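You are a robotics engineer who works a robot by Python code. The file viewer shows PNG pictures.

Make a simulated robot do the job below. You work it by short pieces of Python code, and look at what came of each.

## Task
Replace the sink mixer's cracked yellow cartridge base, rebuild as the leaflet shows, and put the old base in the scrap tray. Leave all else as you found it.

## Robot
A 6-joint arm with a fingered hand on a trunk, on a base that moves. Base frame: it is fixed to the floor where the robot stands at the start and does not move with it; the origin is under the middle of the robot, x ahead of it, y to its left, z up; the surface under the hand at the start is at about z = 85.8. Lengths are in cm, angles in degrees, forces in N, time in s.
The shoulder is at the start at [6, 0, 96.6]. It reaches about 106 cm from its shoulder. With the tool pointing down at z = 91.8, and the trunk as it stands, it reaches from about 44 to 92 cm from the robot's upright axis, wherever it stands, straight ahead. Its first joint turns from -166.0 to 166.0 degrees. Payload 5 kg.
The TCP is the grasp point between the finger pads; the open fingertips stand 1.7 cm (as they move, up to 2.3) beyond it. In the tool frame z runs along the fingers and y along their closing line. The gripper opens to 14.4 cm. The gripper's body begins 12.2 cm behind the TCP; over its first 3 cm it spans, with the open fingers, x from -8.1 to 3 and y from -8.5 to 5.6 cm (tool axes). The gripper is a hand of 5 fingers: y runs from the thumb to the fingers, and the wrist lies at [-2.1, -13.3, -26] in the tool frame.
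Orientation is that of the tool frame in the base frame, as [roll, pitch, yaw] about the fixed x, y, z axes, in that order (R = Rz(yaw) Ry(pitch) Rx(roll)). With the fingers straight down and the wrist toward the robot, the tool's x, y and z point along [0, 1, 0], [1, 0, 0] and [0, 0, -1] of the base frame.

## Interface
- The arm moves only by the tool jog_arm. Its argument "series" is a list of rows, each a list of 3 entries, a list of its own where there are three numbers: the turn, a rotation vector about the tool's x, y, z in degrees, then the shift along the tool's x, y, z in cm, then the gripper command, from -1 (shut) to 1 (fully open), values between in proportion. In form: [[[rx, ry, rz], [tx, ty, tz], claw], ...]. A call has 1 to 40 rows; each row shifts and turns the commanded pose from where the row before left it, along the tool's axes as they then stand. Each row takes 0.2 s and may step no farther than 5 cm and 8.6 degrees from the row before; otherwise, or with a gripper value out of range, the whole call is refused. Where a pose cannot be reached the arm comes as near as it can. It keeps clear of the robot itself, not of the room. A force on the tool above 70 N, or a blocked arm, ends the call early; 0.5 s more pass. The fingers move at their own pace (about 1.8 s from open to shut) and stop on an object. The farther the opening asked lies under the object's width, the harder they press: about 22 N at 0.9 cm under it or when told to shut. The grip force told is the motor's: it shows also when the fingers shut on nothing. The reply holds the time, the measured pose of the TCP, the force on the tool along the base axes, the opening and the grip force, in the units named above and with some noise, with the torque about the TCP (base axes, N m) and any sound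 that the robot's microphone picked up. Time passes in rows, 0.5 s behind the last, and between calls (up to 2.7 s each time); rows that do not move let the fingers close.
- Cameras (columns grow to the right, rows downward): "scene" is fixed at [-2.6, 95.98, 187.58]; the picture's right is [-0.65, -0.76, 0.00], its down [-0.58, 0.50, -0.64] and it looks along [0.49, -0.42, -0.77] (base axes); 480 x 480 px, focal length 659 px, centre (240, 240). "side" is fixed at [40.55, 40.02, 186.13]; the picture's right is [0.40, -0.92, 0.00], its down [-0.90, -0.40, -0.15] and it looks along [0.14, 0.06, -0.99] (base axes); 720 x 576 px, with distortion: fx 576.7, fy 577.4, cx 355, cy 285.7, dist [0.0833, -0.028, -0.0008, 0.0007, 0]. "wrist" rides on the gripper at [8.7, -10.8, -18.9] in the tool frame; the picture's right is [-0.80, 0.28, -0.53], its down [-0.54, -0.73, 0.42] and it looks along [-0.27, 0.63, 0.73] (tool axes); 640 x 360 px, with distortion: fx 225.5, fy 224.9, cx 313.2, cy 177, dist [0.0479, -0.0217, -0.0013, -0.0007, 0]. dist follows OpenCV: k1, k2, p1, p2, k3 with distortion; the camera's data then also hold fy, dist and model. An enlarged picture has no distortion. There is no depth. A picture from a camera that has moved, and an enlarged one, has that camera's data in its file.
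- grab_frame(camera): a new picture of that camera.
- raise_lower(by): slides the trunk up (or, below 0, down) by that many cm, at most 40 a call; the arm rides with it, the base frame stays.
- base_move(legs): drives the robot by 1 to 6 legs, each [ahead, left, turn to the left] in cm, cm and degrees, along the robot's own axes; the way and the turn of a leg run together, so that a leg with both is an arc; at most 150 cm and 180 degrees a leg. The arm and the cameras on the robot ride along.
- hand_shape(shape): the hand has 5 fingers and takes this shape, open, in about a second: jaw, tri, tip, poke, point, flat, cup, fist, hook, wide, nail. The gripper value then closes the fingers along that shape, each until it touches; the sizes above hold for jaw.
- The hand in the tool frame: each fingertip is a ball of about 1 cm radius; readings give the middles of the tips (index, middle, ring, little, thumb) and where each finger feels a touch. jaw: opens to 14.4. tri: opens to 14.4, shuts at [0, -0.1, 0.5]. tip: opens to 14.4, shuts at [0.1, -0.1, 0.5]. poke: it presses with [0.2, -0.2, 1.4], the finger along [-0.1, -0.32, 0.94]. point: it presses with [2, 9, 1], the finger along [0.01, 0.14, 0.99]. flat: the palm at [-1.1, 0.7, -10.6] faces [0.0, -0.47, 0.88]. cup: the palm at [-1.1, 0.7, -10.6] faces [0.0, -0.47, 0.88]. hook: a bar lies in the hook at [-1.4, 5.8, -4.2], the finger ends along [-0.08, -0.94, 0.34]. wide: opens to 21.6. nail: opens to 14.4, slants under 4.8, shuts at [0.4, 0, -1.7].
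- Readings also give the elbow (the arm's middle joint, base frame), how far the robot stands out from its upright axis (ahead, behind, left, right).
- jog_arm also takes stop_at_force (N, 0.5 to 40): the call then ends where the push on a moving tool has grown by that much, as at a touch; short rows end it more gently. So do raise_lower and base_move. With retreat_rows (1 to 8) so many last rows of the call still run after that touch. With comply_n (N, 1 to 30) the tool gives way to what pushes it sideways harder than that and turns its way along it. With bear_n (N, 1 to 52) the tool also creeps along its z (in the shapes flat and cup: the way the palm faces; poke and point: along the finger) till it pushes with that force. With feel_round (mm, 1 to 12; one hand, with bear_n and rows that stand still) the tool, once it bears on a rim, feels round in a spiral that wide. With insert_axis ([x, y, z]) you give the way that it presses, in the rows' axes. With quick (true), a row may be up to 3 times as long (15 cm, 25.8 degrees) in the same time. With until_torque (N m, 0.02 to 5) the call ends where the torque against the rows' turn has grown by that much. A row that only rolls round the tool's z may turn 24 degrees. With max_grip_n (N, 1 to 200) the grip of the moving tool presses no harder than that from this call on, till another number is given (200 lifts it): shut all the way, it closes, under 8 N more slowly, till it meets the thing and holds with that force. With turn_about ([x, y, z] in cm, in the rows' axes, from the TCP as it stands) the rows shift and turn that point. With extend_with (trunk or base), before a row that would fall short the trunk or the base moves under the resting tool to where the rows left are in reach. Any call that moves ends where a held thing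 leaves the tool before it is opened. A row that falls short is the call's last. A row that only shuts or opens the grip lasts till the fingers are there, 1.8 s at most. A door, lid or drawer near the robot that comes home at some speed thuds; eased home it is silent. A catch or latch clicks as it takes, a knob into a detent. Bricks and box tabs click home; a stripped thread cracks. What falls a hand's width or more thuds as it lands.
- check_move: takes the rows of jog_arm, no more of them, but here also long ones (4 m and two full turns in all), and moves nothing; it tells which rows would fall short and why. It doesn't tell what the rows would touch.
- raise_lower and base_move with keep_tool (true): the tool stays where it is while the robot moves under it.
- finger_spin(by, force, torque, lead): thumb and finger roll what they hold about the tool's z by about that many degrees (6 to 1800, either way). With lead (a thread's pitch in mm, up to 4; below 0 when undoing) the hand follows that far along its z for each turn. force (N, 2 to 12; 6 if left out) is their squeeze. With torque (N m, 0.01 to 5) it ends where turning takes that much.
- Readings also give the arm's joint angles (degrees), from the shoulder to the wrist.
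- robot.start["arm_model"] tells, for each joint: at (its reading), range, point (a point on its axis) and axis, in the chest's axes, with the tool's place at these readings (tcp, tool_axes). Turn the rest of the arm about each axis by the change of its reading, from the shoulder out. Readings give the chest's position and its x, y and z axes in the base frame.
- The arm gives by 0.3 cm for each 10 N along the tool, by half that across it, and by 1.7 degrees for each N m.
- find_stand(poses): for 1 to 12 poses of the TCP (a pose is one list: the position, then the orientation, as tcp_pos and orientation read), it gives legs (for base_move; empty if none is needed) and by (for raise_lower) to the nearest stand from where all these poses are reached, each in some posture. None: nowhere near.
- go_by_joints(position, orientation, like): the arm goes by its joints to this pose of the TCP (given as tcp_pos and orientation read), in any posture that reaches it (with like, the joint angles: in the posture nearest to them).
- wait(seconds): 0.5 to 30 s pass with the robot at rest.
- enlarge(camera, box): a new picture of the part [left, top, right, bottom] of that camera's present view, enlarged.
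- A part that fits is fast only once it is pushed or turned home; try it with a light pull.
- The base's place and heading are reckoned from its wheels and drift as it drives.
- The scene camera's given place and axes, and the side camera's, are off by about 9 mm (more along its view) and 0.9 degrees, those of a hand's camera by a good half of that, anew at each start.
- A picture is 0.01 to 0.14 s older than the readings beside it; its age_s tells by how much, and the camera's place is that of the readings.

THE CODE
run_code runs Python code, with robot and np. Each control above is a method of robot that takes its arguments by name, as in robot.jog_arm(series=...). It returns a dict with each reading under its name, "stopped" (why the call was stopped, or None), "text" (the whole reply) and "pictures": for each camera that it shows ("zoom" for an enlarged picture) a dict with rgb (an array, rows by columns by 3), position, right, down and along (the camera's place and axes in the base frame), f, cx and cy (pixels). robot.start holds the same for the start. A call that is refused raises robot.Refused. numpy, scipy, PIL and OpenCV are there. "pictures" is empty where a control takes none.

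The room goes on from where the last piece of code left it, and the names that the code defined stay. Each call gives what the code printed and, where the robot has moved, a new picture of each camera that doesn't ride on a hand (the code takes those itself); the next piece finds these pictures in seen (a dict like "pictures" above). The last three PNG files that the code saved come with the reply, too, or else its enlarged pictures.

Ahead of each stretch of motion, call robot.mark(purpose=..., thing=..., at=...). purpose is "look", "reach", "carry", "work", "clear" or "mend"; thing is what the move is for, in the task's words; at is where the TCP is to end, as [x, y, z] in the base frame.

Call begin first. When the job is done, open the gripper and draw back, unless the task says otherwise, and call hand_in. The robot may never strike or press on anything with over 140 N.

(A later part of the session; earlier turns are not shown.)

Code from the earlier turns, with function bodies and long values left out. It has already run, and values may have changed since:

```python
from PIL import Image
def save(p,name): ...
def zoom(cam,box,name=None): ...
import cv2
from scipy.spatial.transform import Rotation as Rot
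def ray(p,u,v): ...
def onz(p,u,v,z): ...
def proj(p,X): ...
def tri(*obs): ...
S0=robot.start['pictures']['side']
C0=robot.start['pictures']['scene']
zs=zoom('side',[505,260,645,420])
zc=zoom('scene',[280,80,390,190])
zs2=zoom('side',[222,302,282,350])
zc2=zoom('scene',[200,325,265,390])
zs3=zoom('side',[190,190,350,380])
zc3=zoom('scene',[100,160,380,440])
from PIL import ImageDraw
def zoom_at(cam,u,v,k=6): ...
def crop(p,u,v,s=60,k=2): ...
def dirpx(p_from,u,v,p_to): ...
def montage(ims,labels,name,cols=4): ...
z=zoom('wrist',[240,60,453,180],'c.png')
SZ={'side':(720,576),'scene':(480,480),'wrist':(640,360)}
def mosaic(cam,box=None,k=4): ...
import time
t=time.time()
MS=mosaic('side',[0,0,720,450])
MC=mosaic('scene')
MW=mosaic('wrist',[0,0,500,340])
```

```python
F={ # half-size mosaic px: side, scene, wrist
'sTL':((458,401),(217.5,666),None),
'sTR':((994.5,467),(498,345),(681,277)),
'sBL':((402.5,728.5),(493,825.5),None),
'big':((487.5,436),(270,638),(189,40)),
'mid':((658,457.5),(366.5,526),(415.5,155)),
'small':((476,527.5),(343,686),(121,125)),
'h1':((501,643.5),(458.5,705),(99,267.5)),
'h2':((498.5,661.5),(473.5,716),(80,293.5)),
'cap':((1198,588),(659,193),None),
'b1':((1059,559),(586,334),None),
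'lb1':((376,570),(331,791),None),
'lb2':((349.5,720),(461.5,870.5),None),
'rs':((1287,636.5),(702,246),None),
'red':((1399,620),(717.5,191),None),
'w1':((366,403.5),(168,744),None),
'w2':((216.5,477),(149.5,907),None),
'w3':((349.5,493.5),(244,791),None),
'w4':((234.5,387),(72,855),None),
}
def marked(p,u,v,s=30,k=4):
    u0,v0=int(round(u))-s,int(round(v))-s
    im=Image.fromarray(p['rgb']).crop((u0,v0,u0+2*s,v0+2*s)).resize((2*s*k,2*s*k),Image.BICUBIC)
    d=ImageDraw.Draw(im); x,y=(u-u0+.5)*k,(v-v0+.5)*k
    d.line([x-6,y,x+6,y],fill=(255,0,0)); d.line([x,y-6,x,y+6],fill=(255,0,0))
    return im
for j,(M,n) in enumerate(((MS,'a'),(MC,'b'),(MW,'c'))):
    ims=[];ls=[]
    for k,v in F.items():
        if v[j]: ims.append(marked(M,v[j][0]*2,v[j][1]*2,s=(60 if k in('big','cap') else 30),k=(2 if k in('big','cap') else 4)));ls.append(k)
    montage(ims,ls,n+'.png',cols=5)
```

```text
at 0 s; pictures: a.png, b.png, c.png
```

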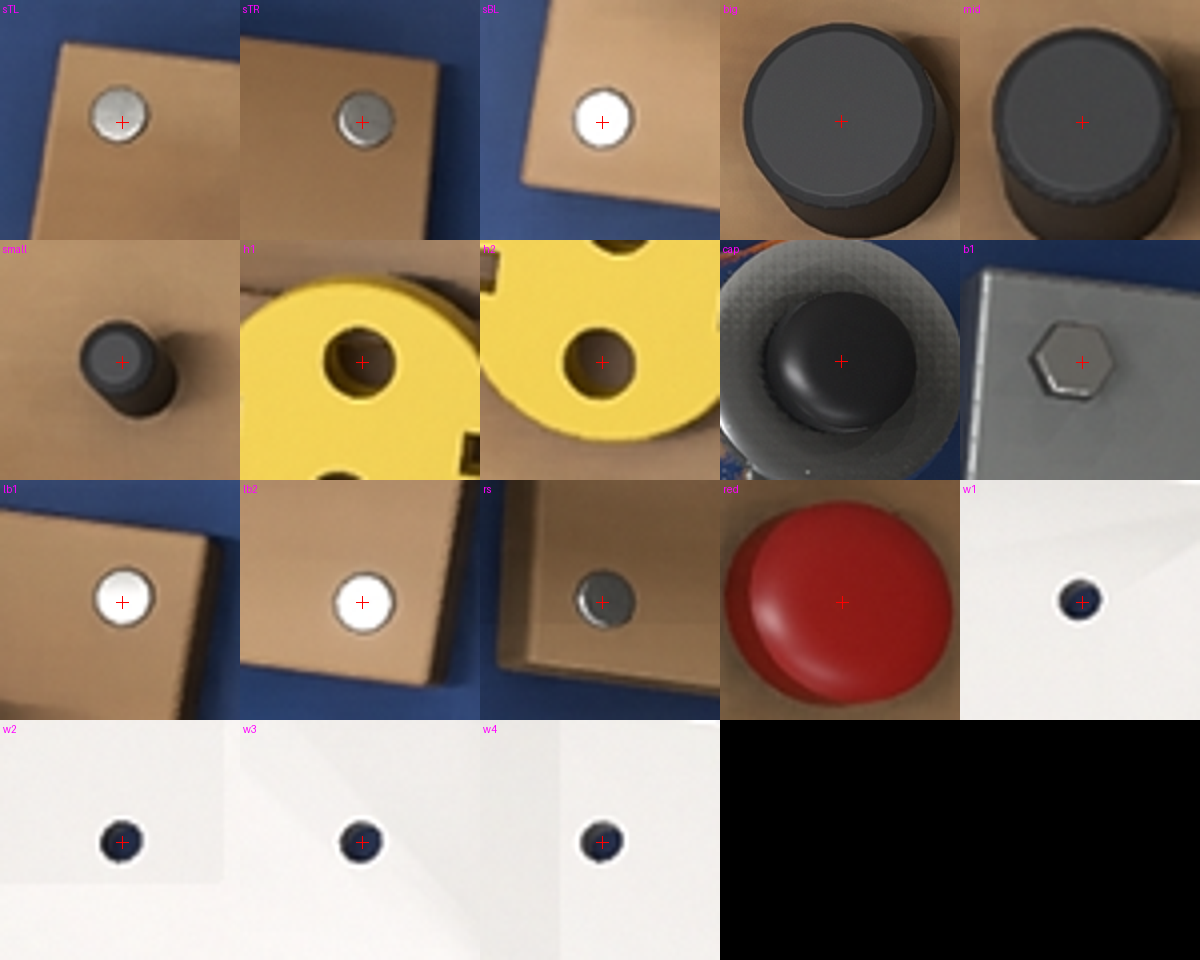

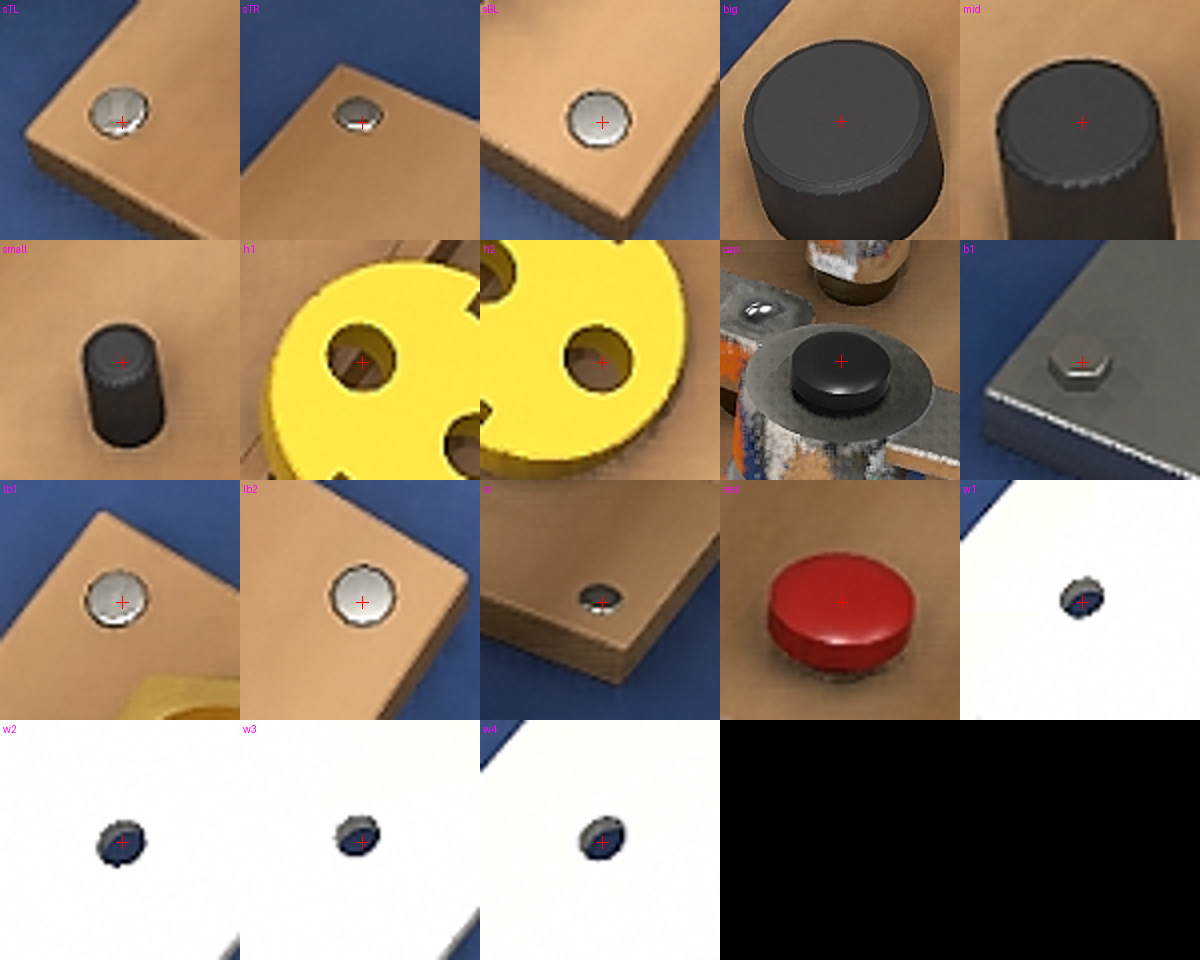

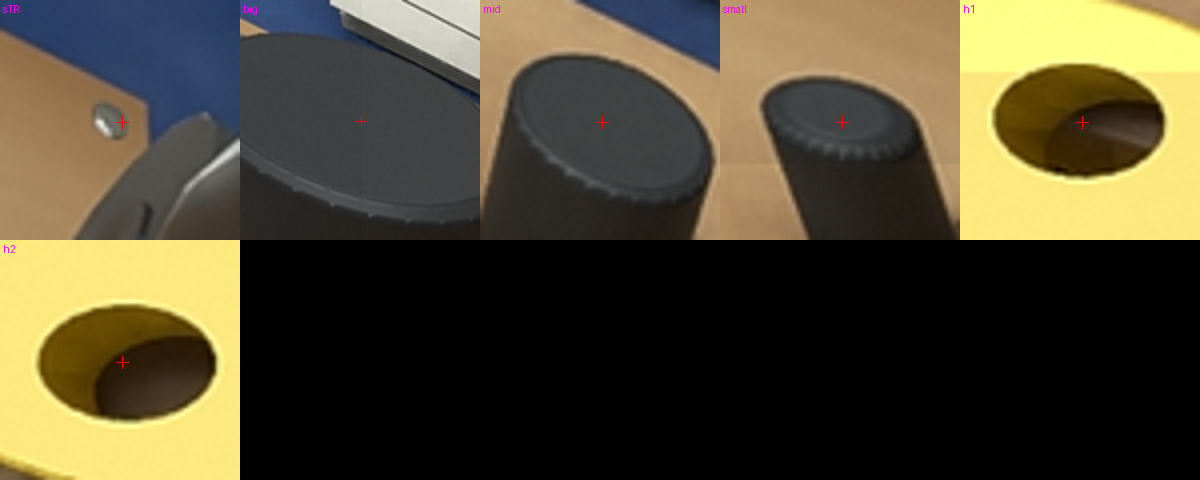

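```python
off=[dict(sTL=(-3,-8),sTR=(3,-4),sBL=(1,-4),big=(-4,-18),mid=(1,-8),small=(-5,-4),h1=(-3,0),h2=(-3,1),cap=(4,-4),b1=(-8,-3),lb1=(2,-5),lb2=(3,0),rs=(4,-3),red=(8,-4),w1=(-2,-2),w2=(-1,0),w3=(-1,0),w4=(0,0)),
 dict(sTL=(-4,-11),sTR=(-4,-9),sBL=(-3,-4),big=(-10,-16),mid=(-4,-4),small=(-3,-9),h1=(-1,-5),h2=(-4,-3),cap=(0,0),b1=(-2,-8),lb1=(-6,-5),lb2=(1,-7),rs=(-2,-5),red=(-1,-6),w1=(-1,-4),w2=(-1,1),w3=(-4,-6),w4=(0,-4)),
 dict(sTR=(-12,-1),mid=(9,0),small=(-4,-11),h1=(-3,-2),h2=(6,1))]
def meta(p,cam=None,view=None):
    m={k:(np.array(v,float) if k in('position','right','down','along') else v) for k,v in p.items() if k!='rgb'}
    if cam: m['cam']=cam
    if view is not None: m['view']=view
    return m
MW['view']=0
OBS=[] # (meta, name, u, v, sigma px)
for j,M in enumerate((MS,MC,MW)):
    for k,v in F.items():
        if v[j] and k in off[j]:
            OBS.append((meta(M),k,v[j][0]*2+off[j][k][0]/4,v[j][1]*2+off[j][k][1]/4,1.5 if k in('cap','big','red') else 0.6))
# leaflet: rectify to a common canvas
LW,LH=1600,1100
dst=np.float32([[0,0],[LW,0],[LW,LH],[0,LH]])
Hs=cv2.getPerspectiveTransform(np.float32([[424,49],[1019,120],[928,431],[465,374]])*2,dst)
Hc=cv2.getPerspectiveTransform(np.float32([[1,392],[310,128],[447,372],[196,652]])*2,dst)
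Ls=cv2.warpPerspective(MS['rgb'],Hs,(LW,LH),flags=cv2.INTER_CUBIC); Lc=cv2.warpPerspective(MC['rgb'],Hc,(LW,LH),flags=cv2.INTER_CUBIC)
def Hap(H,p): return cv2.perspectiveTransform(np.array(p,float).reshape(-1,1,2),H).reshape(-1,2)
src=np.float32([[632,174],[355,33],[546,21],[665,110]])*2
ref=np.float32([[896,373],[584,346],[746,283],[910,305]])*2
Hw=cv2.getPerspectiveTransform(src,Hap(Hs,ref).astype(np.float32))
def gray(a): return cv2.GaussianBlur(cv2.cvtColor(a,cv2.COLOR_RGB2GRAY).astype(np.float32),(0,0),1.5)
GL=gray(Ls)
LP=cv2.goodFeaturesToTrack(GL,70,0.05,90).reshape(-1,2).round().astype(int)
LP=np.array([p for p in LP if 60<p[0]<LW-60 and 60<p[1]<LH-60])
def match(G,T,pts,s=30,w=25,th=0.85):
    out={}
    for i,(x,y) in enumerate(pts):
        if x-s-w<0 or y-s-w<0: continue
        t=T[y-s:y+s+1,x-s:x+s+1]; g=G[y-s-w:y+s+w+1,x-s-w:x+s+w+1]
        if g.shape!=(2*(s+w)+1,)*2: continue
        c=cv2.matchTemplate(g,t,cv2.TM_CCOEFF_NORMED); _,m,_,(a,b)=cv2.minMaxLoc(c)
        if m<th or a in(0,2*w) or b in(0,2*w): continue
        da=(c[b,a-1]-c[b,a+1])/(2*(c[b,a-1]-2*c[b,a]+c[b,a+1])); db=(c[b-1,a]-c[b+1,a])/(2*(c[b-1,a]-2*c[b,a]+c[b+1,a]))
        out[i]=(x+a-w+da,y+b-w+db)
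    return out
def leaf_obs(M,H):
    for it in range(3):
        G=gray(cv2.warpPerspective(M['rgb'],H,(LW,LH),flags=cv2.INTER_CUBIC))
        m=match(G,GL,LP,w=25 if it<2 else 6,th=0.75 if it==0 else 0.9)
        ids=list(m); px=Hap(np.linalg.inv(H),[m[i] for i in ids])
        H,_=cv2.findHomography(px,LP[ids].astype(float),cv2.RANSAC,3)
    print(len(ids),np.abs(Hap(H,px)-LP[ids]).mean())
    return [(meta(M),f'L{i}',*p,0.7) for i,p in zip(ids,px)]
OBS+= [(meta(MS),f'L{i}',*p,0.7) for i,p in enumerate(Hap(np.linalg.inv(Hs),LP))]
OBS+=leaf_obs(MC,Hc); OBS+=leaf_obs(MW,Hw)

from scipy.optimize import least_squares
CAL={'side':np.zeros(6),'scene':np.zeros(6),'wrist':np.zeros(6)}
def fix(p,cam=None,c=None):
    cam=cam or p['cam']; c=CAL[cam] if c is None else c
    R=np.stack([p['right'],p['down'],p['along']],1); U,_,V=np.linalg.svd(R); R=U@V
    q=dict(p); q['position']=np.array(p['position'])+R@c[:3]; R=R@Rot.from_rotvec(np.radians(c[3:])).as_matrix()
    q['right'],q['down'],q['along']=R.T; return q
PTS={}
def BA(extra=None,verbose=True):
    from collections import Counter
    cnt=Counter(o[1] for o in OBS); names=[n for n in cnt if cnt[n]>=2]
    obs=[o for o in OBS if cnt[o[1]]>=2]
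    views=sorted({o[0]['view'] for o in obs if o[0]['cam']=='wrist'})
    X0=[PTS[n] if n in PTS else tri(*[(fix(o[0]),o[2],o[3]) for o in obs if o[1]==n])[0] for n in names]
    idx={n:i for i,n in enumerate(names)}
    groups={}
    for o in obs:
        key=(o[0]['cam'],o[0].get('view'),o[0]['f'],o[0]['cx'],o[0]['cy']); groups.setdefault(key,[]).append(o)
    G=[(g[0][0],np.array([idx[o[1]] for o in g]),np.array([[o[2],o[3]] for o in g]),np.array([o[4] for o in g]),[o[1] for o in g]) for g in groups.values()]
    nv=len(views)
    def unpack(x): return dict(side=x[:6],scene=x[6:12],wrist=x[12:18]),x[18:18+6*nv].reshape(-1,6),x[18+6*nv:].reshape(-1,3)
    def res(x,rep=False):
        c,dv,X=unpack(x); r=[]
        for m,ii,uv,sg,nm in G:
            cc=c[m['cam']]+(dv[views.index(m['view'])] if m['cam']=='wrist' else 0)
            e=(np.atleast_2d(proj(fix(m,c=cc),X[ii]))-uv)/sg[:,None]; r.append(e.ravel())
            if rep:
                for n,ee in zip(nm,e):
                    if np.abs(ee).max()>3: print('  out',m['cam'],m.get('view'),n,ee)
        r+= [c['side']/[.6,.6,1.2,.6,.6,.6],c['scene']/[.6,.6,1.2,.6,.6,.6],c['wrist']/[.3,.3,.5,.35,.35,.35],(dv/[.03,.03,.03,.06,.06,.06]).ravel()]
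        if extra: r.append(np.array(extra({n:X[i] for n,i in idx.items()},c)))
        return np.concatenate(r)
    x0=np.r_[CAL['side'],CAL['scene'],CAL['wrist'],np.zeros(6*nv),np.ravel(X0)]
    s=least_squares(res,x0,loss='soft_l1',f_scale=2.5,x_scale='jac',max_nfev=60)
    c,dv,X=unpack(s.x); CAL.update({k:v.copy() for k,v in c.items()}); PTS.update({n:X[i] for n,i in idx.items()})
    sd=np.sqrt(np.diag(np.linalg.pinv(s.jac.T@s.jac))); cs,_,Xs=unpack(sd)
    global DV; DV={v:dv[i] for i,v in enumerate(views)}
    if verbose:
        print('rms',np.sqrt(np.mean(res(s.x,True)**2)))
        for k in c: print(k,c[k],'+-',cs[k])
        print('dv',dv)
        for n in names:
            if n[0]!='L': print(n,PTS[n],Xs[idx[n]])
def extra(P,c):
    return [(P['sTL'][2]-P['sTR'][2])/.03,(P['sTL'][2]-P['sBL'][2])/.03,(P['sTL'][2]-85.85)/.2,(P['lb1'][2]-P['lb2'][2])/.03,(P['w1'][2]-P['w2'][2])/.05]
BA(extra)
```

```text
63 0.10098422987738512
27 0.10196318852366651
rms 0.14725517826086795
side [ 0.07 -0.34  0.83  0.28  0.28 -0.09] +- [0.31 0.33 0.66 0.15 0.13 0.26]
scene [ 0.14 -0.11 -0.54 -0.43 -0.2   0.64] +- [0.37 0.27 0.86 0.09 0.19 0.22]
wrist [-0.04  0.06 -0.06  0.23  0.16  0.01] +- [0.25 0.25 0.31 0.2  0.18 0.22]
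dv [[-0.    0.   -0.    0.01  0.    0.  ]]
sTL [60.91 73.05 85.86] [0.37 0.39 0.19]
sTR [74.7  26.81 85.86] [0.43 0.36 0.19]
sBL [32.83 64.67 85.86] [0.33 0.33 0.19]
big [58.67 68.51 88.52] [0.36 0.37 0.23]
mid [62.89 54.19 88.22] [0.36 0.33 0.19]
small [50.97 66.23 87.23] [0.34 0.35 0.19]
h1 [42.72 59.87 87.19] [0.32 0.32 0.19]
h2 [41.24 59.49 86.74] [0.32 0.31 0.2 ]
cap [ 66.16  12.67 104.06] [0.41 0.39 0.26]
b1 [69.05 18.82 86.46] [0.42 0.37 0.22]
lb1 [44.23 72.85 85.86] [0.34 0.37 0.2 ]
lb2 [31.62 69.1  85.86] [0.33 0.35 0.2 ]
rs [70.87 -1.96 85.98] [0.47 0.46 0.24]
red [75.87 -9.98 86.92] [0.53 0.54 0.33]
w1 [57.41 80.64 85.31] [0.37 0.42 0.21]
w2 [45.96 89.71 85.32] [0.37 0.45 0.21]
w3 [49.38 78.24 85.32] [0.35 0.4  0.2 ]
w4 [54.  92.1 85.3] [0.38 0.47 0.21]
at 0 s; pictures: none, as the robot has not moved
```

```python
def Rof(o): return Rot.from_euler('xyz',o,degrees=True).as_matrix()
st=robot.start
def tipsW(r): return np.array(r['tcp_pos'])+np.array(r['fingertips'])@Rof(r['orientation']).T
def circ(c,rad,n=72,R=np.eye(3)):
    a=np.linspace(0,2*np.pi,n+1); return np.array(c)+rad*np.stack([np.cos(a),np.sin(a),0*a],1)@R.T
def ball(p,c,rad=1.0):
    d=np.array(c)-p['position']; d/=np.linalg.norm(d); a=np.cross(d,[0.3,0.5,0.1]); a/=np.linalg.norm(a)
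    return circ(c,rad,R=np.stack([a,np.cross(d,a),d],1))
def overlay(p,curves,name=None,box=None,k=1,col=(0,255,0)):
    im=p['rgb']; o=np.zeros(2)
    if box is not None: im=im[box[1]:box[3],box[0]:box[2]]; o=np.array(box[:2])
    im=cv2.resize(im,None,fx=k,fy=k,interpolation=cv2.INTER_CUBIC).copy()
    for c in curves:
        cc=col
        if isinstance(c,tuple): c,cc=c
        uv=(np.atleast_2d(proj(p,c))-o+.5)*k-.5
        if len(uv)==1: cv2.drawMarker(im,tuple(int(round(a)) for a in uv[0]),cc,cv2.MARKER_CROSS,9,1)
        else: cv2.polylines(im,[np.round(uv*16).astype(np.int32)],False,cc,1,cv2.LINE_AA,4)
    if name: Image.fromarray(im).save(name)
    return im
T=tipsW(st)
p=fix(MW); overlay(p,[ball(p,t) for t in T],'a.png',box=[1000,480,1600,1360])
p=fix(MC); overlay(p,[ball(p,t) for t in T],'b.png',box=[1150,650,1650,1100],k=2)
zc=zoom('scene',[290,85,370,175]); zc['cam']='scene'; p=fix(zc)
ax=PTS['cap'][:2]
overlay(p,[circ([*ax,z],r) for z,r in ((103.5,2.05),(101.3,2.05),(97.0,2.3),(95.4,2.4),(89,2.3))],'c.png',k=2)
```

```text
at 0 s; pictures: a.png, b.png, c.png
```

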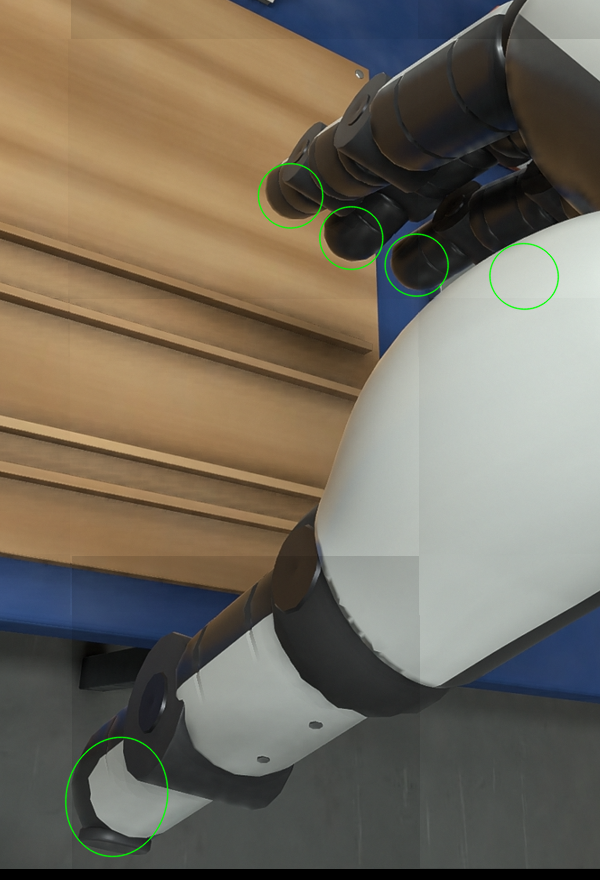

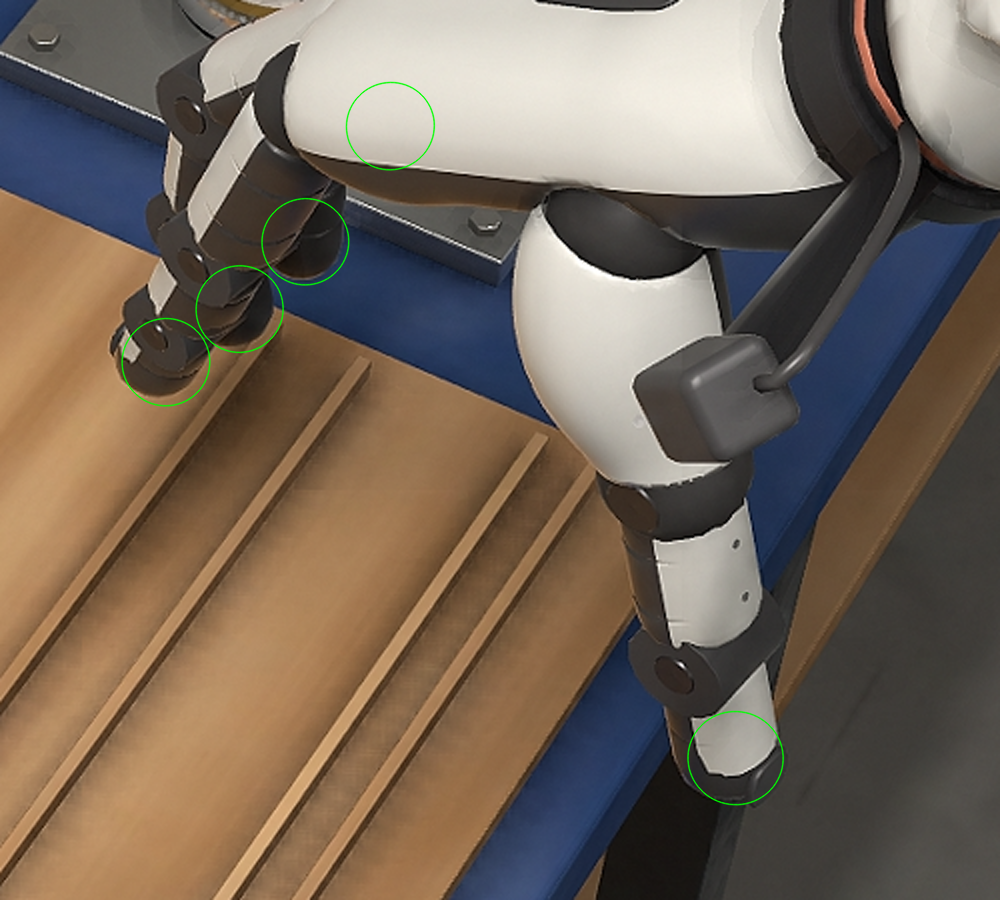

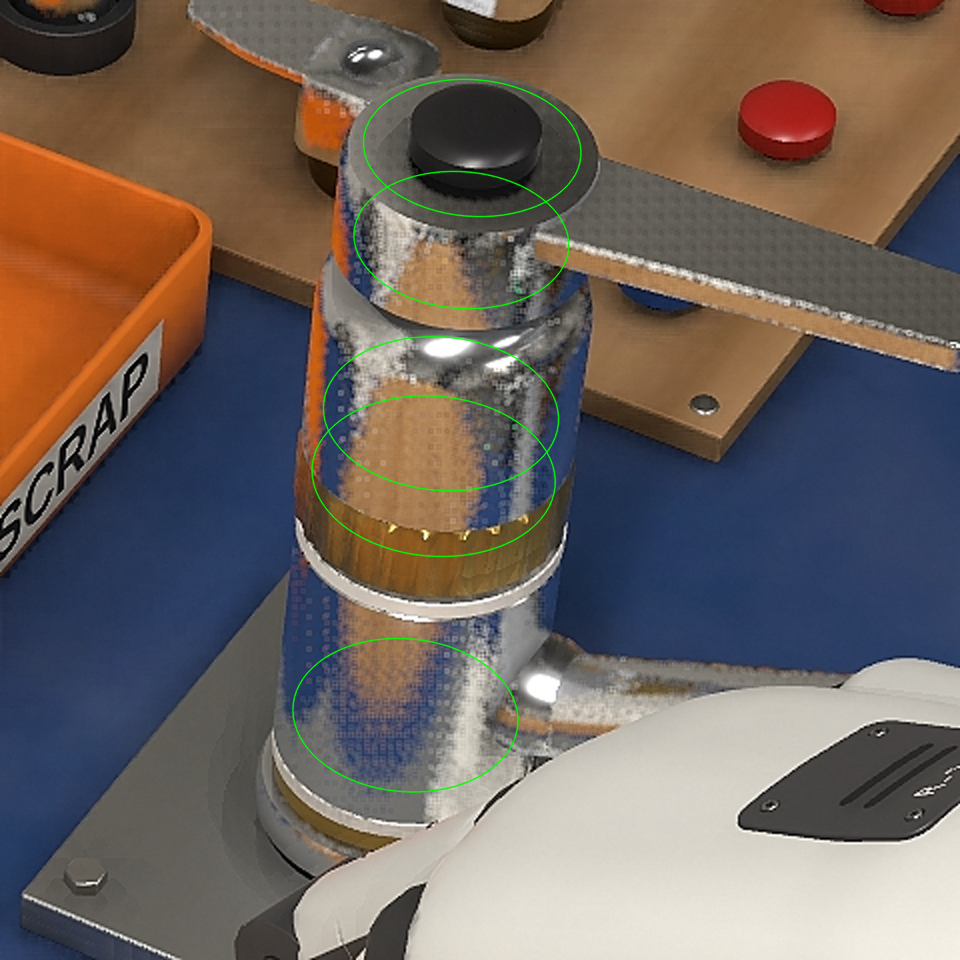

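```python
def fitcirc(obs,x0,free=(0,1,2,3)):
    x0=np.array(x0,float); free=list(free)
    def res(y):
        x=x0.copy(); x[free]=y; r=[]
        for p,pts in obs:
            for u,v in pts:
                X=onz(p,u,v,x[2]); r.append(np.hypot(*(X[:2]-x[:2]))-x[3])
        return r
    s=least_squares(res,x0[free]); x=x0.copy(); x[free]=s.x
    return x,round(float(np.sqrt(np.mean(s.fun**2))),3)
zs['cam']='side'; ps=fix(zs); pc=fix(zc)
h=lambda L:[((u+.5)/2-.5,(v+.5)/2-.5) for u,v in L]
x,e=fitcirc([(pc,h([(344,155),(599,160),(470,75),(480,231),(400,215),(560,210)])),(ps,[(398,125),(518,128),(457,65),(460,186)])],[*ax,103.5,2.4]); print('hub top',x,e)
ax=x[:2]
for n,L,z,r in [('hub bot',[(455,329),(345,285),(390,316),(540,315)],101,2.4),('dome bot',[(420,531),(310,480),(570,490),(360,516),(510,526)],96,2.7),('nut bot',[(430,601),(305,530),(560,545),(360,583),(510,586)],95,2.7),('sleeve bot',[(410,824),(275,745),(330,803)],89,2.7)]:
    print(n,fitcirc([(pc,h(L))],[*ax,z,r],(2,3)))
print('blade tip',tri((ps,446,402),(pc if 0 else fix(dict(zoom('scene',[280,80,390,190]),cam='scene')),434,151)))
for n,a in [('blade L root',(417,180)),('blade R root',(486,182)),('blade L tip',(424,385)),('blade R tip',(473,390))]: print(n,onz(ps,*a,103.2))
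for n,a in [('plate TL',(185,50)),('plate BL',(161,370)),('plate BR',(420,402))]: print(n,onz(ps,*a,86.2))
print('spout end',onz(ps,326,497,88),onz(ps,326,497,86))
pS=fix(MS)
for n,a,z in [('rail1L',(427,599),86.3),('rail1R',(975,666),86.3),('rail2L',(423,629),86.3),('rail2R',(972,697),86.3),('rail3L',(413,688),86.3),('rail3R',(968,757),86.3),('rail4L',(410,707),86.3),('rail4R',(966,777),86.3),('trayTL',(1128,370),89),('trayTR',(1282,388),89),('trayBR',(1277,508),89),('trayBL',(1118,489),89),('leafTR',(1019,120),108),('leafBR',(928,431),85.3),('leafBL',(465,374),85.3)]:
    print(n,onz(pS,a[0]*2,a[1]*2,z))
pC=fix(MC)
print('leafTR',tri((pS,2038,240),(pC,620,256)),'leafTL',tri((pS,848,98),(pC,2,784)))
print('tray',tri((pS,2*1130,2*371),(pC,2*476,2*243)),tri((pS,2*1120,2*487),(pC,2*553,2*274)))
d=PTS['sTR']-PTS['sTL']; print('table heading',np.degrees(np.arctan2(d[1],d[0]))+90)
```

```text
hub top [ 66.29  12.5  103.22   2.38] 0.04
hub bot (array([ 66.29,  12.5 , 101.07,   2.62]), 0.042)
dome bot (array([66.29, 12.5 , 96.3 ,  2.98]), 0.018)
nut bot (array([66.29, 12.5 , 94.29,  2.66]), 0.049)
sleeve bot (array([66.29, 12.5 , 88.27,  2.68]), 0.022)
blade tip (array([ 55.71,   9.52, 104.1 ]), [0.02, 0.02])
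blade L root [ 63.56  13.21 103.2 ]
blade R root [ 64.59  10.69 103.2 ]
blade L tip [ 56.16  10.2  103.2 ]
blade R tip [ 56.74   8.39 103.2 ]
plate TL [69.62 19.98 86.2 ]
plate BL [54.97 15.52 86.2 ]
plate BR [58.48  3.9  86.2 ]
spout end [52.41  7.01 88.  ] [52.64  6.33 86.  ]
rail1L [43.65 67.54 86.3 ]
rail1R [57.45 21.95 86.3 ]
rail2L [41.17 66.71 86.3 ]
rail2R [54.88 21.21 86.3 ]
rail3L [36.27 65.26 86.3 ]
rail3R [50.03 19.64 86.3 ]
rail4L [34.71 64.78 86.3 ]
rail4R [48.41 19.17 86.3 ]
trayTL [86.39 19.78 89.  ]
trayTR [90.31  6.93 89.  ]
trayBR [80.02  3.78 89.  ]
trayBL [76.07 16.84 89.  ]
leafTR [ 91.98  37.69 108.  ]
leafBR [75.5  33.44 85.3 ]
leafBL [63.49 73.68 85.3 ]
leafTR (array([ 89.8 ,  37.78, 111.28]), [0.01, 0.01]) leafTL (array([ 77.52,  77.57, 111.77]), [0.1, 0.1])
tray (array([86.59, 19.5 , 88.57]), [0.01, 0.01]) (array([76.42, 16.79, 88.93]), [0.11, 0.11])
table heading 16.60007965313939
at 0 s; pictures: 124_zoom.png
```

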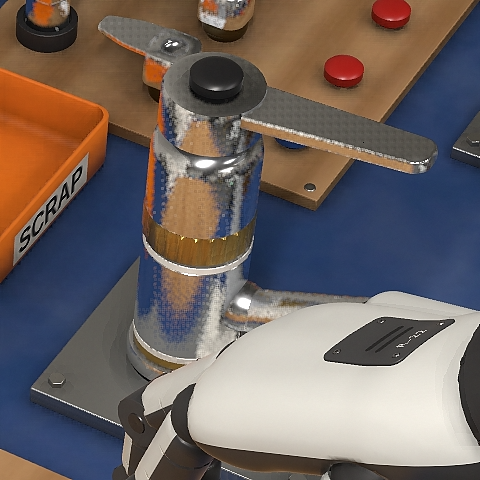

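```python
from scipy.interpolate import CubicSpline
from scipy.spatial.transform import Slerp
TH=16.6
U=np.array([np.cos(np.radians(TH)),np.sin(np.radians(TH)),0]); V=np.array([-U[1],U[0],0]); Z=np.array([0,0,1.])
def T2B(u,v,z): return u*U+v*V+z*Z
def B2T(p): p=np.array(p,float); return np.stack([p@U,p@V,p@Z],-1)
def Rh(h): return Rof([180,0,90+h])      # fingers down, tool y heading h
def gw(w): return float(np.clip(2*w/14.4-1,-1,1))
LAST=robot.start
CMD=[np.array(LAST['tcp_pos']),Rof(LAST['orientation'])]; GR=[1.0]
def rows_from(poses,start=None):
    p,R=start or CMD; rows=[]
    for q,Q,g in poses:
        rows.append([np.degrees(Rot.from_matrix(R.T@Q).as_rotvec()).round(4).tolist(),(R.T@(q-p)).round(4).tolist(),float(g)]); p,R=q,Q
    return rows
def chk(targets):
    return robot.check_move(series=rows_from([(np.array(p,float),R,1) for p,R in targets]))['text']
A=np.array([*ax,0.])
for h in (-73.4,-50,80,106.6):
    print('==',h); print(chk([(A+[0,0,110],Rh(h)),(A+[0,0,102.5],Rh(h)),(A+[0,0,108],Rh(h)),(T2B(73,14,108),Rh(h)),(T2B(73,14,87.5),Rh(h))]))
h=TH
print(chk([(A+[0,0,110],Rh(h)),(A+[0,0,95],Rh(h)),(T2B(52.6,9,105),Rh(h)),(T2B(52.6,9,87),Rh(h)),(T2B(57.3,45,87),Rh(h)),(T2B(83,-12,105),Rh(h)),(T2B(83,-12,87),Rh(h))]))
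```

```text
== -73.4
would fall short: row 4, 5 (row 4: joint 5 at its end (1 is at the shoulder); short by 6.7 cm and 0.0 degrees; another posture of the arm reaches the last pose; with extend_with the robot looks for a place from which the rows are in reach)
fingertips at the last pose, as now bent (base frame): [[69.2, 26.7, 87.0], [66.8, 25.9, 86.9], [64.7, 25.1, 87.5], [62.5, 24.8, 90.1], [63.7, 42.2, 87.3]]
== -50
every row is in reach
fingertips at the last pose, as now bent (base frame): [[71.9, 28.6, 87.0], [70.1, 26.9, 86.9], [68.4, 25.4, 87.5], [66.5, 24.2, 90.1], [60.7, 40.6, 87.3]]
== 80
every row is in reach
fingertips at the last pose, as now bent (base frame): [[66.6, 42.4, 87.1], [69.0, 42.0, 87.0], [71.3, 41.7, 87.6], [73.4, 41.0, 90.2], [64.6, 26.0, 87.2]]
== 106.6
would fall short: row 4 (row 4: the arm is stretched; short by 8.7 cm and 0.0 degrees; another posture of the arm reaches the last pose; with extend_with the robot looks for a place from which the rows are in reach)
fingertips at the last pose, as now bent (base frame): [[62.9, 41.7, 87.1], [65.2, 42.5, 87.0], [67.4, 43.3, 87.6], [69.6, 43.6, 90.2], [68.4, 26.3, 87.2]]
every row is in reach
fingertips at the last pose, as now bent (base frame): [[90.6, 15.3, 86.5], [91.4, 13.0, 86.3], [92.1, 10.8, 86.9], [92.5, 8.6, 89.5], [75.1, 9.8, 86.6]]
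at 0 s; pictures: scene, side
```

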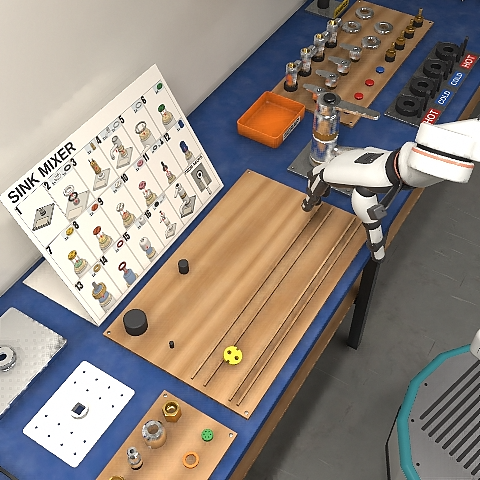

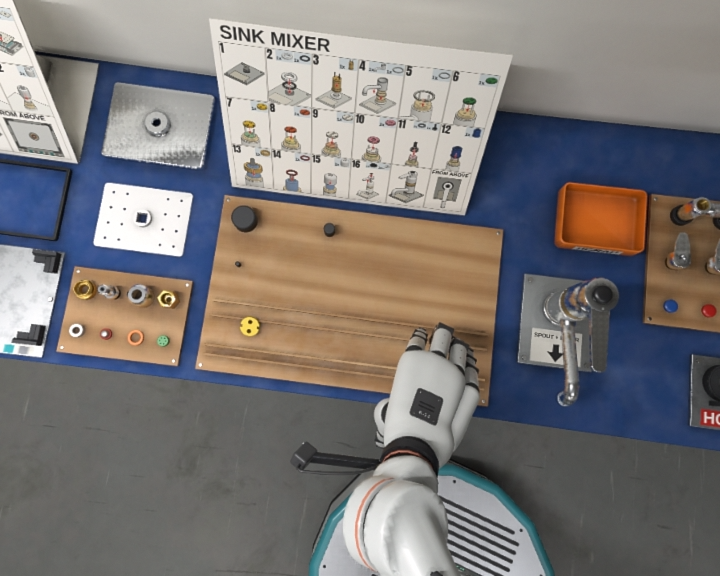

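```python
LOG=[]
def note(r,show=True):
    global LAST
    LAST=r; LOG.append({k:v for k,v in r.items() if k!='pictures'})
    if show: print(r['text'])
    return r
def brief(r=None):
    r=r or LAST
    print('t',r['clock'],'tcp',r['tcp_pos'],'ori',r['orientation'],'F',r['ft_force'],'M',r['moment'],'w',r['grip_width'],'gf',r['grip_force'],'stop',r['stopped'])
    skip=('clock','tcp_pos','orientation','ft_force','moment','grip_width','grip_force','shape','elbow','trunk travel','robot x','stands out','chest')
    for l in r['text'].split('\n'):
        if not l.startswith(skip): print('   ',l)
def sync():
    CMD[0]=np.array(LAST['tcp_pos'],float); CMD[1]=Rof(LAST['orientation'])
def jog(poses,show=True,**kw):
    rows=rows_from(poses)
    r=robot.jog_arm(series=rows,**kw); note(r,False)
    GR[0]=poses[-1][2]
    if r['stopped'] or any(k in kw for k in('bear_n','comply_n')): sync()
    else: CMD[0]=np.array(poses[-1][0],float); CMD[1]=poses[-1][1]
    if show: brief(r)
    return r
def plan(pts,R1=None,g1=None,vmax=3.6,acc=1.0,rad=3.0,wmax=7.0,rspan=(0,1),gspan=(0,1),vend=0.4,start=None):
    """rounded polyline from the commanded pose through pts; cm per row"""
    p0,R0=start or CMD; R1=R0 if R1 is None else R1; g0=GR[0]; g1=g0 if g1 is None else g1
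    P=[np.array(p0,float)]+[np.array(p,float) for p in pts]; C=[P[0]]
    rads=rad if np.ndim(rad) else [rad]*len(P)
    for i in range(1,len(P)-1):
        a,b=P[i-1]-P[i],P[i+1]-P[i]; la,lb=np.linalg.norm(a),np.linalg.norm(b)
        ra=min(rads[i-1],la*(0.5 if i>1 else 0.9)); rb=min(rads[i-1]*1.5,lb*(0.5 if i<len(P)-2 else 0.9)); rb=min(rb,rads[i-1])
        s,e=P[i]+a/la*ra,P[i]+b/lb*rb
        for t in np.linspace(0,1,15): C.append((1-t)**2*s+2*t*(1-t)*P[i]+t*t*e)
    C.append(P[-1]); C=np.array(C); S=np.r_[0,np.cumsum(np.linalg.norm(np.diff(C,axis=0),axis=1))]; L=S[-1]
    rv=Rot.from_matrix(R0.T@R1).as_rotvec(); ang=np.degrees(np.linalg.norm(rv))
    sm=lambda x,sp:(lambda t:t*t*(3-2*t)*0.5+0.5*t)(np.clip((x-sp[0])/(sp[1]-sp[0]),0,1))
    vm=vmax if ang<1e-3 else min(vmax,wmax*L*(rspan[1]-rspan[0])/ang/1.25)
    s=np.linspace(0,L,600); v=np.minimum(vm,np.minimum(np.sqrt(vend**2+2*acc*s),np.sqrt(vend**2+2*acc*(L-s))))
    t=np.r_[0,np.cumsum(np.diff(s)/(0.5*(v[1:]+v[:-1])))]; n=max(1,int(np.ceil(t[-1])))
    out=[]
    for sk in np.interp(np.linspace(0,t[-1],n+1)[1:],t,s):
        out.append((np.array([np.interp(sk,S,C[:,j]) for j in range(3)]),R0@Rot.from_rotvec(rv*sm(sk/L,rspan)).as_matrix(),g0+(g1-g0)*float(np.clip((sk/L-gspan[0])/(gspan[1]-gspan[0]),0,1))))
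    return out
def hold(n,g=None,after=None):
    p,R,g0=after[-1] if after else (CMD[0],CMD[1],GR[0])
    return [(p,R,g0 if g is None else g)]*n
robot.mark(purpose='reach',thing='lever',at=[66.3,12.5,102.6])
brief(note(robot.hand_shape(shape='tri'),False))
ps_=plan([[49,27.5,108],[66.3,12.5,110]],Rh(-45),gw(8.0),rad=6)
print(len(ps_), robot.check_move(series=rows_from(ps_))['text'])
jog(ps_)
W1=robot.grab_frame(camera='wrist')['pictures']['wrist']; save(W1,'a.png')
```

```text
t 0.9 tcp [42.78, 32.59, 99.06] ori [180.0, 0.2, 89.9] F [0.3, 0.6, 0.6] M [-0.05, -0.02, -0.04] w 14.36 gf 0.1 stop None
    fingertips: [[1.31, 8.14, 0.5], [-1.32, 8.25, 0.55], [-3.66, -0.98, -7.49], [-5.27, -1.32, -7.93], [0.0, -8.29, 0.38]]
    joint angles: [-52.3, -9.8, 0.0, 115.0, -53.0, 65.3, 49.9]
13 every row is in reach
fingertips at the last pose, as now bent (base frame): [[73.0, 7.6, 109.4], [71.3, 5.6, 109.3], [63.1, 10.4, 117.5], [61.8, 9.6, 118.0], [60.5, 18.2, 109.7]]
t 4.6 tcp [66.53, 12.56, 110.0] ori [180.0, 0.1, 45.1] F [0.0, 0.1, 0.2] M [0.01, -0.03, -0.01] w 7.97 gf 0.1 stop None
    fingertips: [[1.22, 5.04, 0.66], [-1.16, 4.98, 0.58], [-3.49, -0.91, -7.88], [-5.31, -1.2, -8.73], [0.04, -5.16, 0.37]]
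    joint angles: [-22.3, 14.5, 0.0, 72.2, -62.9, 94.8, 41.0]
    joints allow a turn about the tool's z of: [40.0, -140.0]
at 5 s; pictures: scene, side, a.png
```

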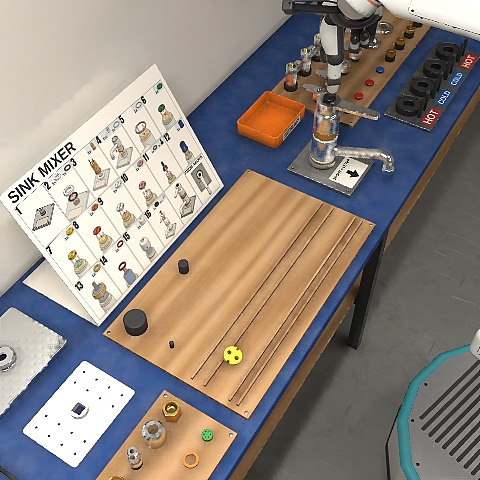

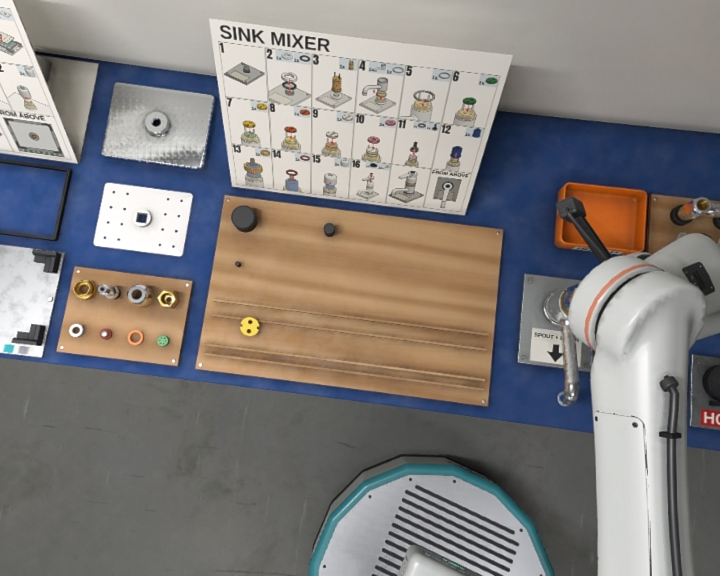

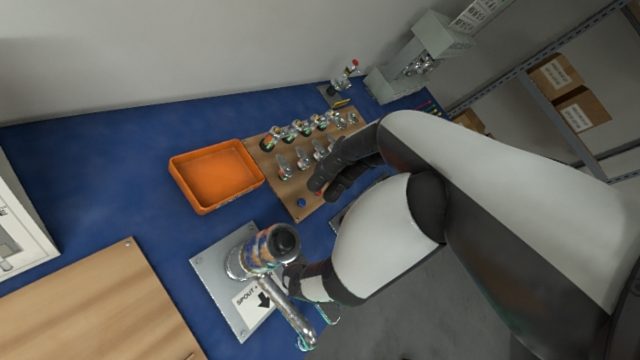

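```python
sync()
VIEW=[1]
def px_base(cam,X,base=None):
    b=base or robot.grab_frame(camera=cam)['pictures'][cam]
    return proj(fix(b,cam),X)
def zoom3(cam,X,k=6,base=None,name=None):
    u,v=px_base(cam,X,base); z=zoom_at(cam,u,v,k); z['cam']=cam
    if cam=='wrist': z['view']=VIEW[0]
    if name: save(z,name)
    return z
PEND=[]
def shoot(items,name='a.png',s=30,k=4,cols=5):
    """items: (cam,name,guess)"""
    PEND.clear(); ims=[];ls=[]; bases={}
    for cam,n,X in items:
        if cam not in bases: bases[cam]=robot.grab_frame(camera=cam)['pictures'][cam]
        X=PTS[n] if X is None else np.array(X,float)
        z=zoom3(cam,X,base=bases[cam]); u,v=np.round(proj(fix(z),X))
        PEND.append((meta(z),n,u,v,k,s,cols)); ims.append(marked(z,u,v,s,k)); ls.append(f'{len(ims)-1} {cam} {n}')
    montage(ims,ls,name,cols)
def clicks(d,sig=1.0):
    for i,(x,y) in d.items():
        m,n,u,v,k,s,cols=PEND[i]; w=2*s*k
        OBS.append((m,n,u+(x-(i%cols)*w-(s+.5)*k)/k,v+(y-(i//cols)*w-(s+.5)*k)/k,sig))
b1=B2T(PTS['b1']); print(b1)
g={'b2':T2B(b1[0]-13.2,b1[1],b1[2]),'b3':T2B(b1[0]-13.2,b1[1]-10.1,b1[2]),'b4':T2B(b1[0],b1[1]-10.1,b1[2]),'sBR':T2B(49.94,4.35,85.86)}
shoot([('wrist',n,g.get(n)) for n in('sTR','b1','b2','b4','rs')]+[('scene',n,g.get(n)) for n in('b2','b3','sBR')]+[('side',n,g.get(n)) for n in('b2','sBR')])
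z1=zoom3('wrist',[*ax,101],k=5,name='b.png')
p=fix(z1); overlay(p,[circ([*ax,z],r) for z,r in ((103.22,2.38),(95.9,2.72),(94.3,2.72),(88.27,2.68))],'b.png',k=2)
z2=zoom3('scene',[*ax,102],k=5); p=fix(z2); overlay(p,[ball(p,t,.9) for t in tipsW(LAST)],'c.png',k=2)
```

```text
[71.55 -1.69 86.46]
at 5 s; pictures: a.png, b.png, c.png
```

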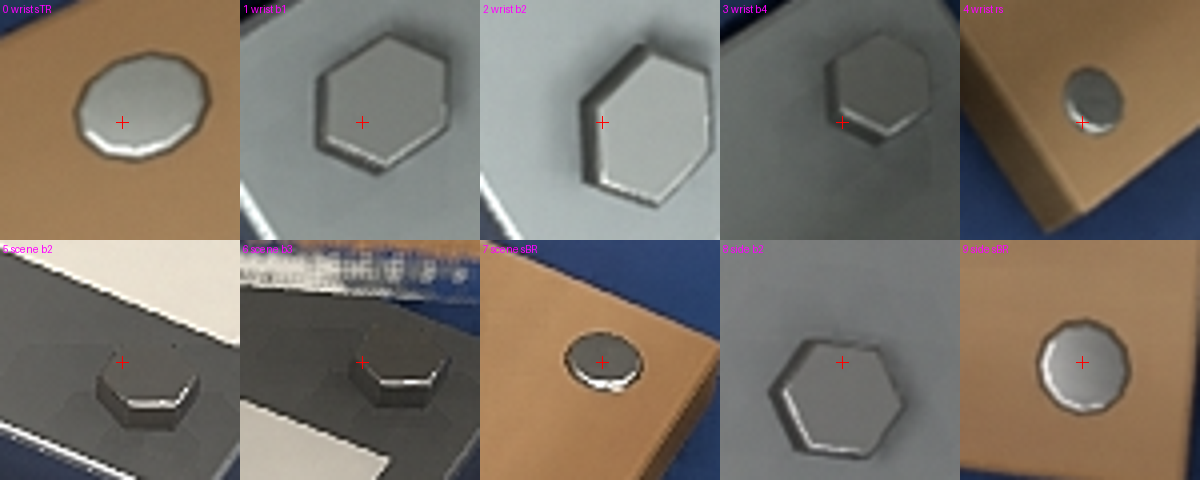

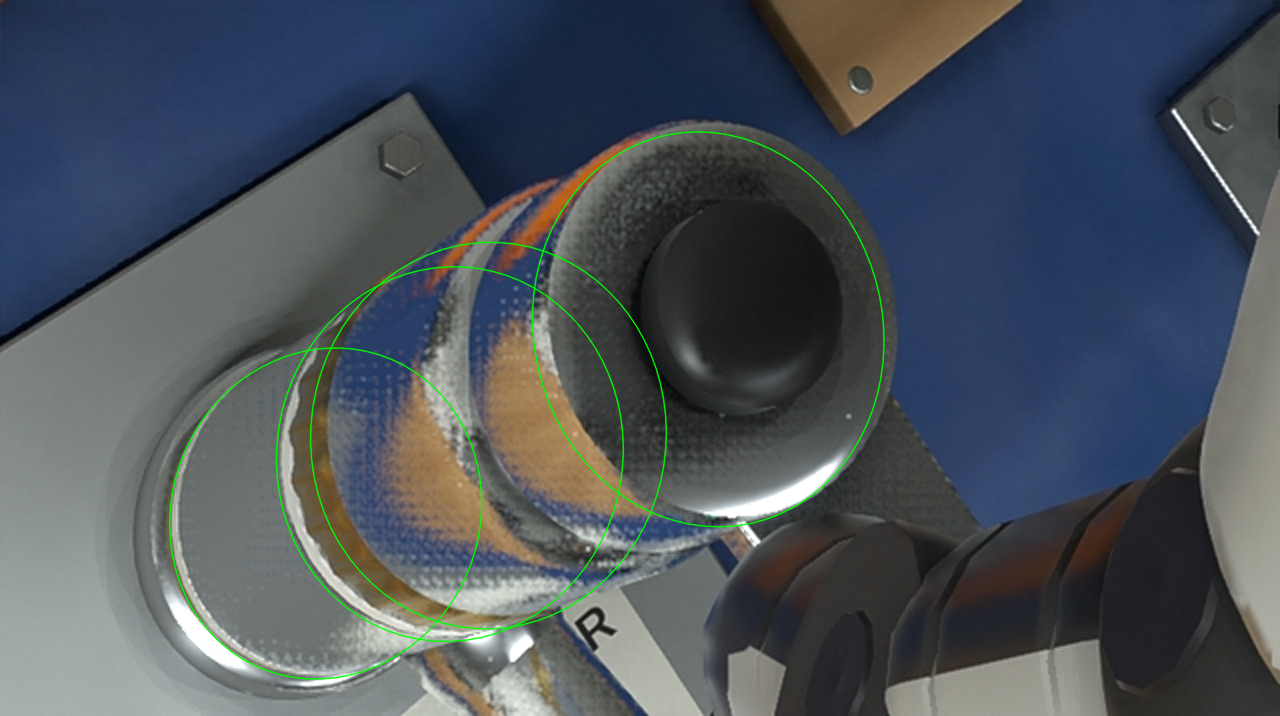

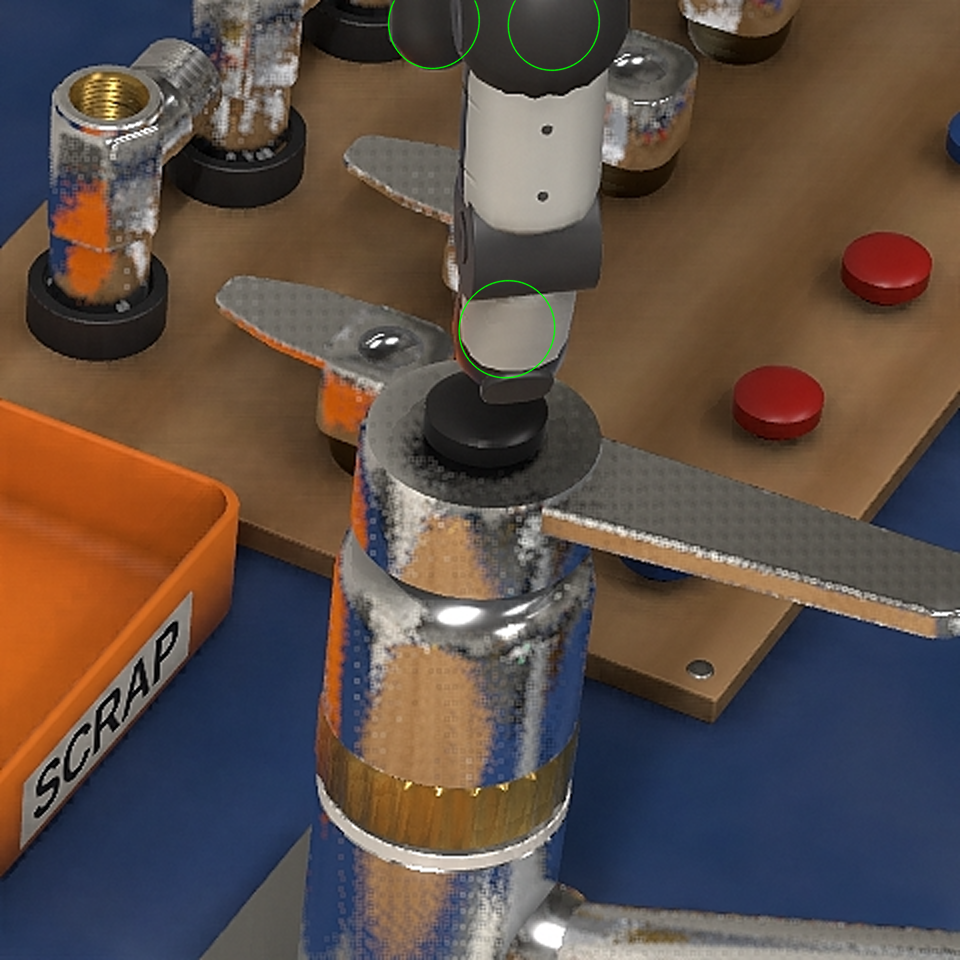

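```python
clicks({0:(143,104),1:(387,98),2:(653,126),3:(885,84),4:(1094,100),5:(147,374),6:(400,354),7:(603,359),8:(844,398),9:(1084,366)})
def extra(P,c):
    return [(P['sTL'][2]-P['sTR'][2])/.03,(P['sTL'][2]-P['sBL'][2])/.03,(P['sTL'][2]-P['sBR'][2])/.03,(P['sTL'][2]-85.85)/.2,(P['lb1'][2]-P['lb2'][2])/.03,(P['w1'][2]-P['w2'][2])/.05,(P['b1'][2]-P['b2'][2])/.03]
BA(extra)
def fixw(p):
    return fix(p,'wrist',CAL['wrist']+DV.get(p.get('view'),0))
h=lambda L:[((u+.5)/2-.5,(v+.5)/2-.5) for u,v in L]
x,e=fitcirc([(fix(zc),h([(344,155),(599,160),(470,75),(480,231)])),(fix(zs),[(398,125),(518,128),(457,65),(460,186)]),(fixw(z1),h([(548,295),(898,340),(705,120),(740,517)]))],[*ax,103.5,2.4]); print('hub top',x,e)
print(fitcirc([(fixw(z1),h([(548,295),(898,340),(705,120),(740,517)]))],x,(0,1,3)))
ax=x[:2]
```

```text
rms 0.17155427414694926
side [ 0.1  -0.33  0.42  0.32  0.27 -0.07] +- [0.25 0.27 0.4  0.13 0.1  0.2 ]
scene [ 0.15 -0.18 -1.07 -0.44 -0.22  0.68] +- [0.35 0.24 0.6  0.07 0.14 0.18]
wrist [-0.1   0.12 -0.16  0.29  0.26  0.14] +- [0.16 0.19 0.23 0.14 0.15 0.17]
dv [[ 0.   -0.   -0.    0.02  0.01 -0.02]
 [-0.    0.    0.   -0.01  0.    0.02]]
sTL [61.   73.18 85.85] [0.29 0.36 0.18]
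sTR [74.82 26.74 85.85] [0.21 0.24 0.18]
sBL [32.79 64.77 85.85] [0.25 0.3  0.18]
big [58.74 68.62 88.52] [0.28 0.34 0.23]
mid [62.97 54.23 88.22] [0.24 0.3  0.18]
small [51.02 66.33 87.21] [0.26 0.32 0.18]
h1 [42.73 59.95 87.18] [0.23 0.29 0.18]
h2 [41.24 59.56 86.72] [0.23 0.29 0.18]
cap [ 66.24  12.53 104.1 ] [0.19 0.2  0.24]
b1 [69.17 18.69 86.39] [0.19 0.2  0.19]
lb1 [44.24 72.99 85.85] [0.28 0.34 0.18]
lb2 [31.57 69.22 85.84] [0.27 0.32 0.18]
rs [71.   -2.18 85.9 ] [0.19 0.19 0.22]
red [ 76.01 -10.22  86.87] [0.25 0.26 0.32]
w1 [57.49 80.8  85.3 ] [0.31 0.39 0.19]
w2 [45.99 89.91 85.31] [0.33 0.41 0.19]
w3 [49.42 78.4  85.3 ] [0.3  0.37 0.19]
w4 [54.06 92.31 85.29] [0.34 0.43 0.19]
b2 [56.22 14.82 86.39] [0.15 0.16 0.19]
sBR [46.62 18.32 85.85] [0.13 0.16 0.18]
hub top [ 66.33  12.36 103.28   2.4 ] 0.035
(array([ 66.31,  12.36, 103.28,   2.4 ]), 0.009)
at 5 s; pictures: none, as the robot has not moved
```

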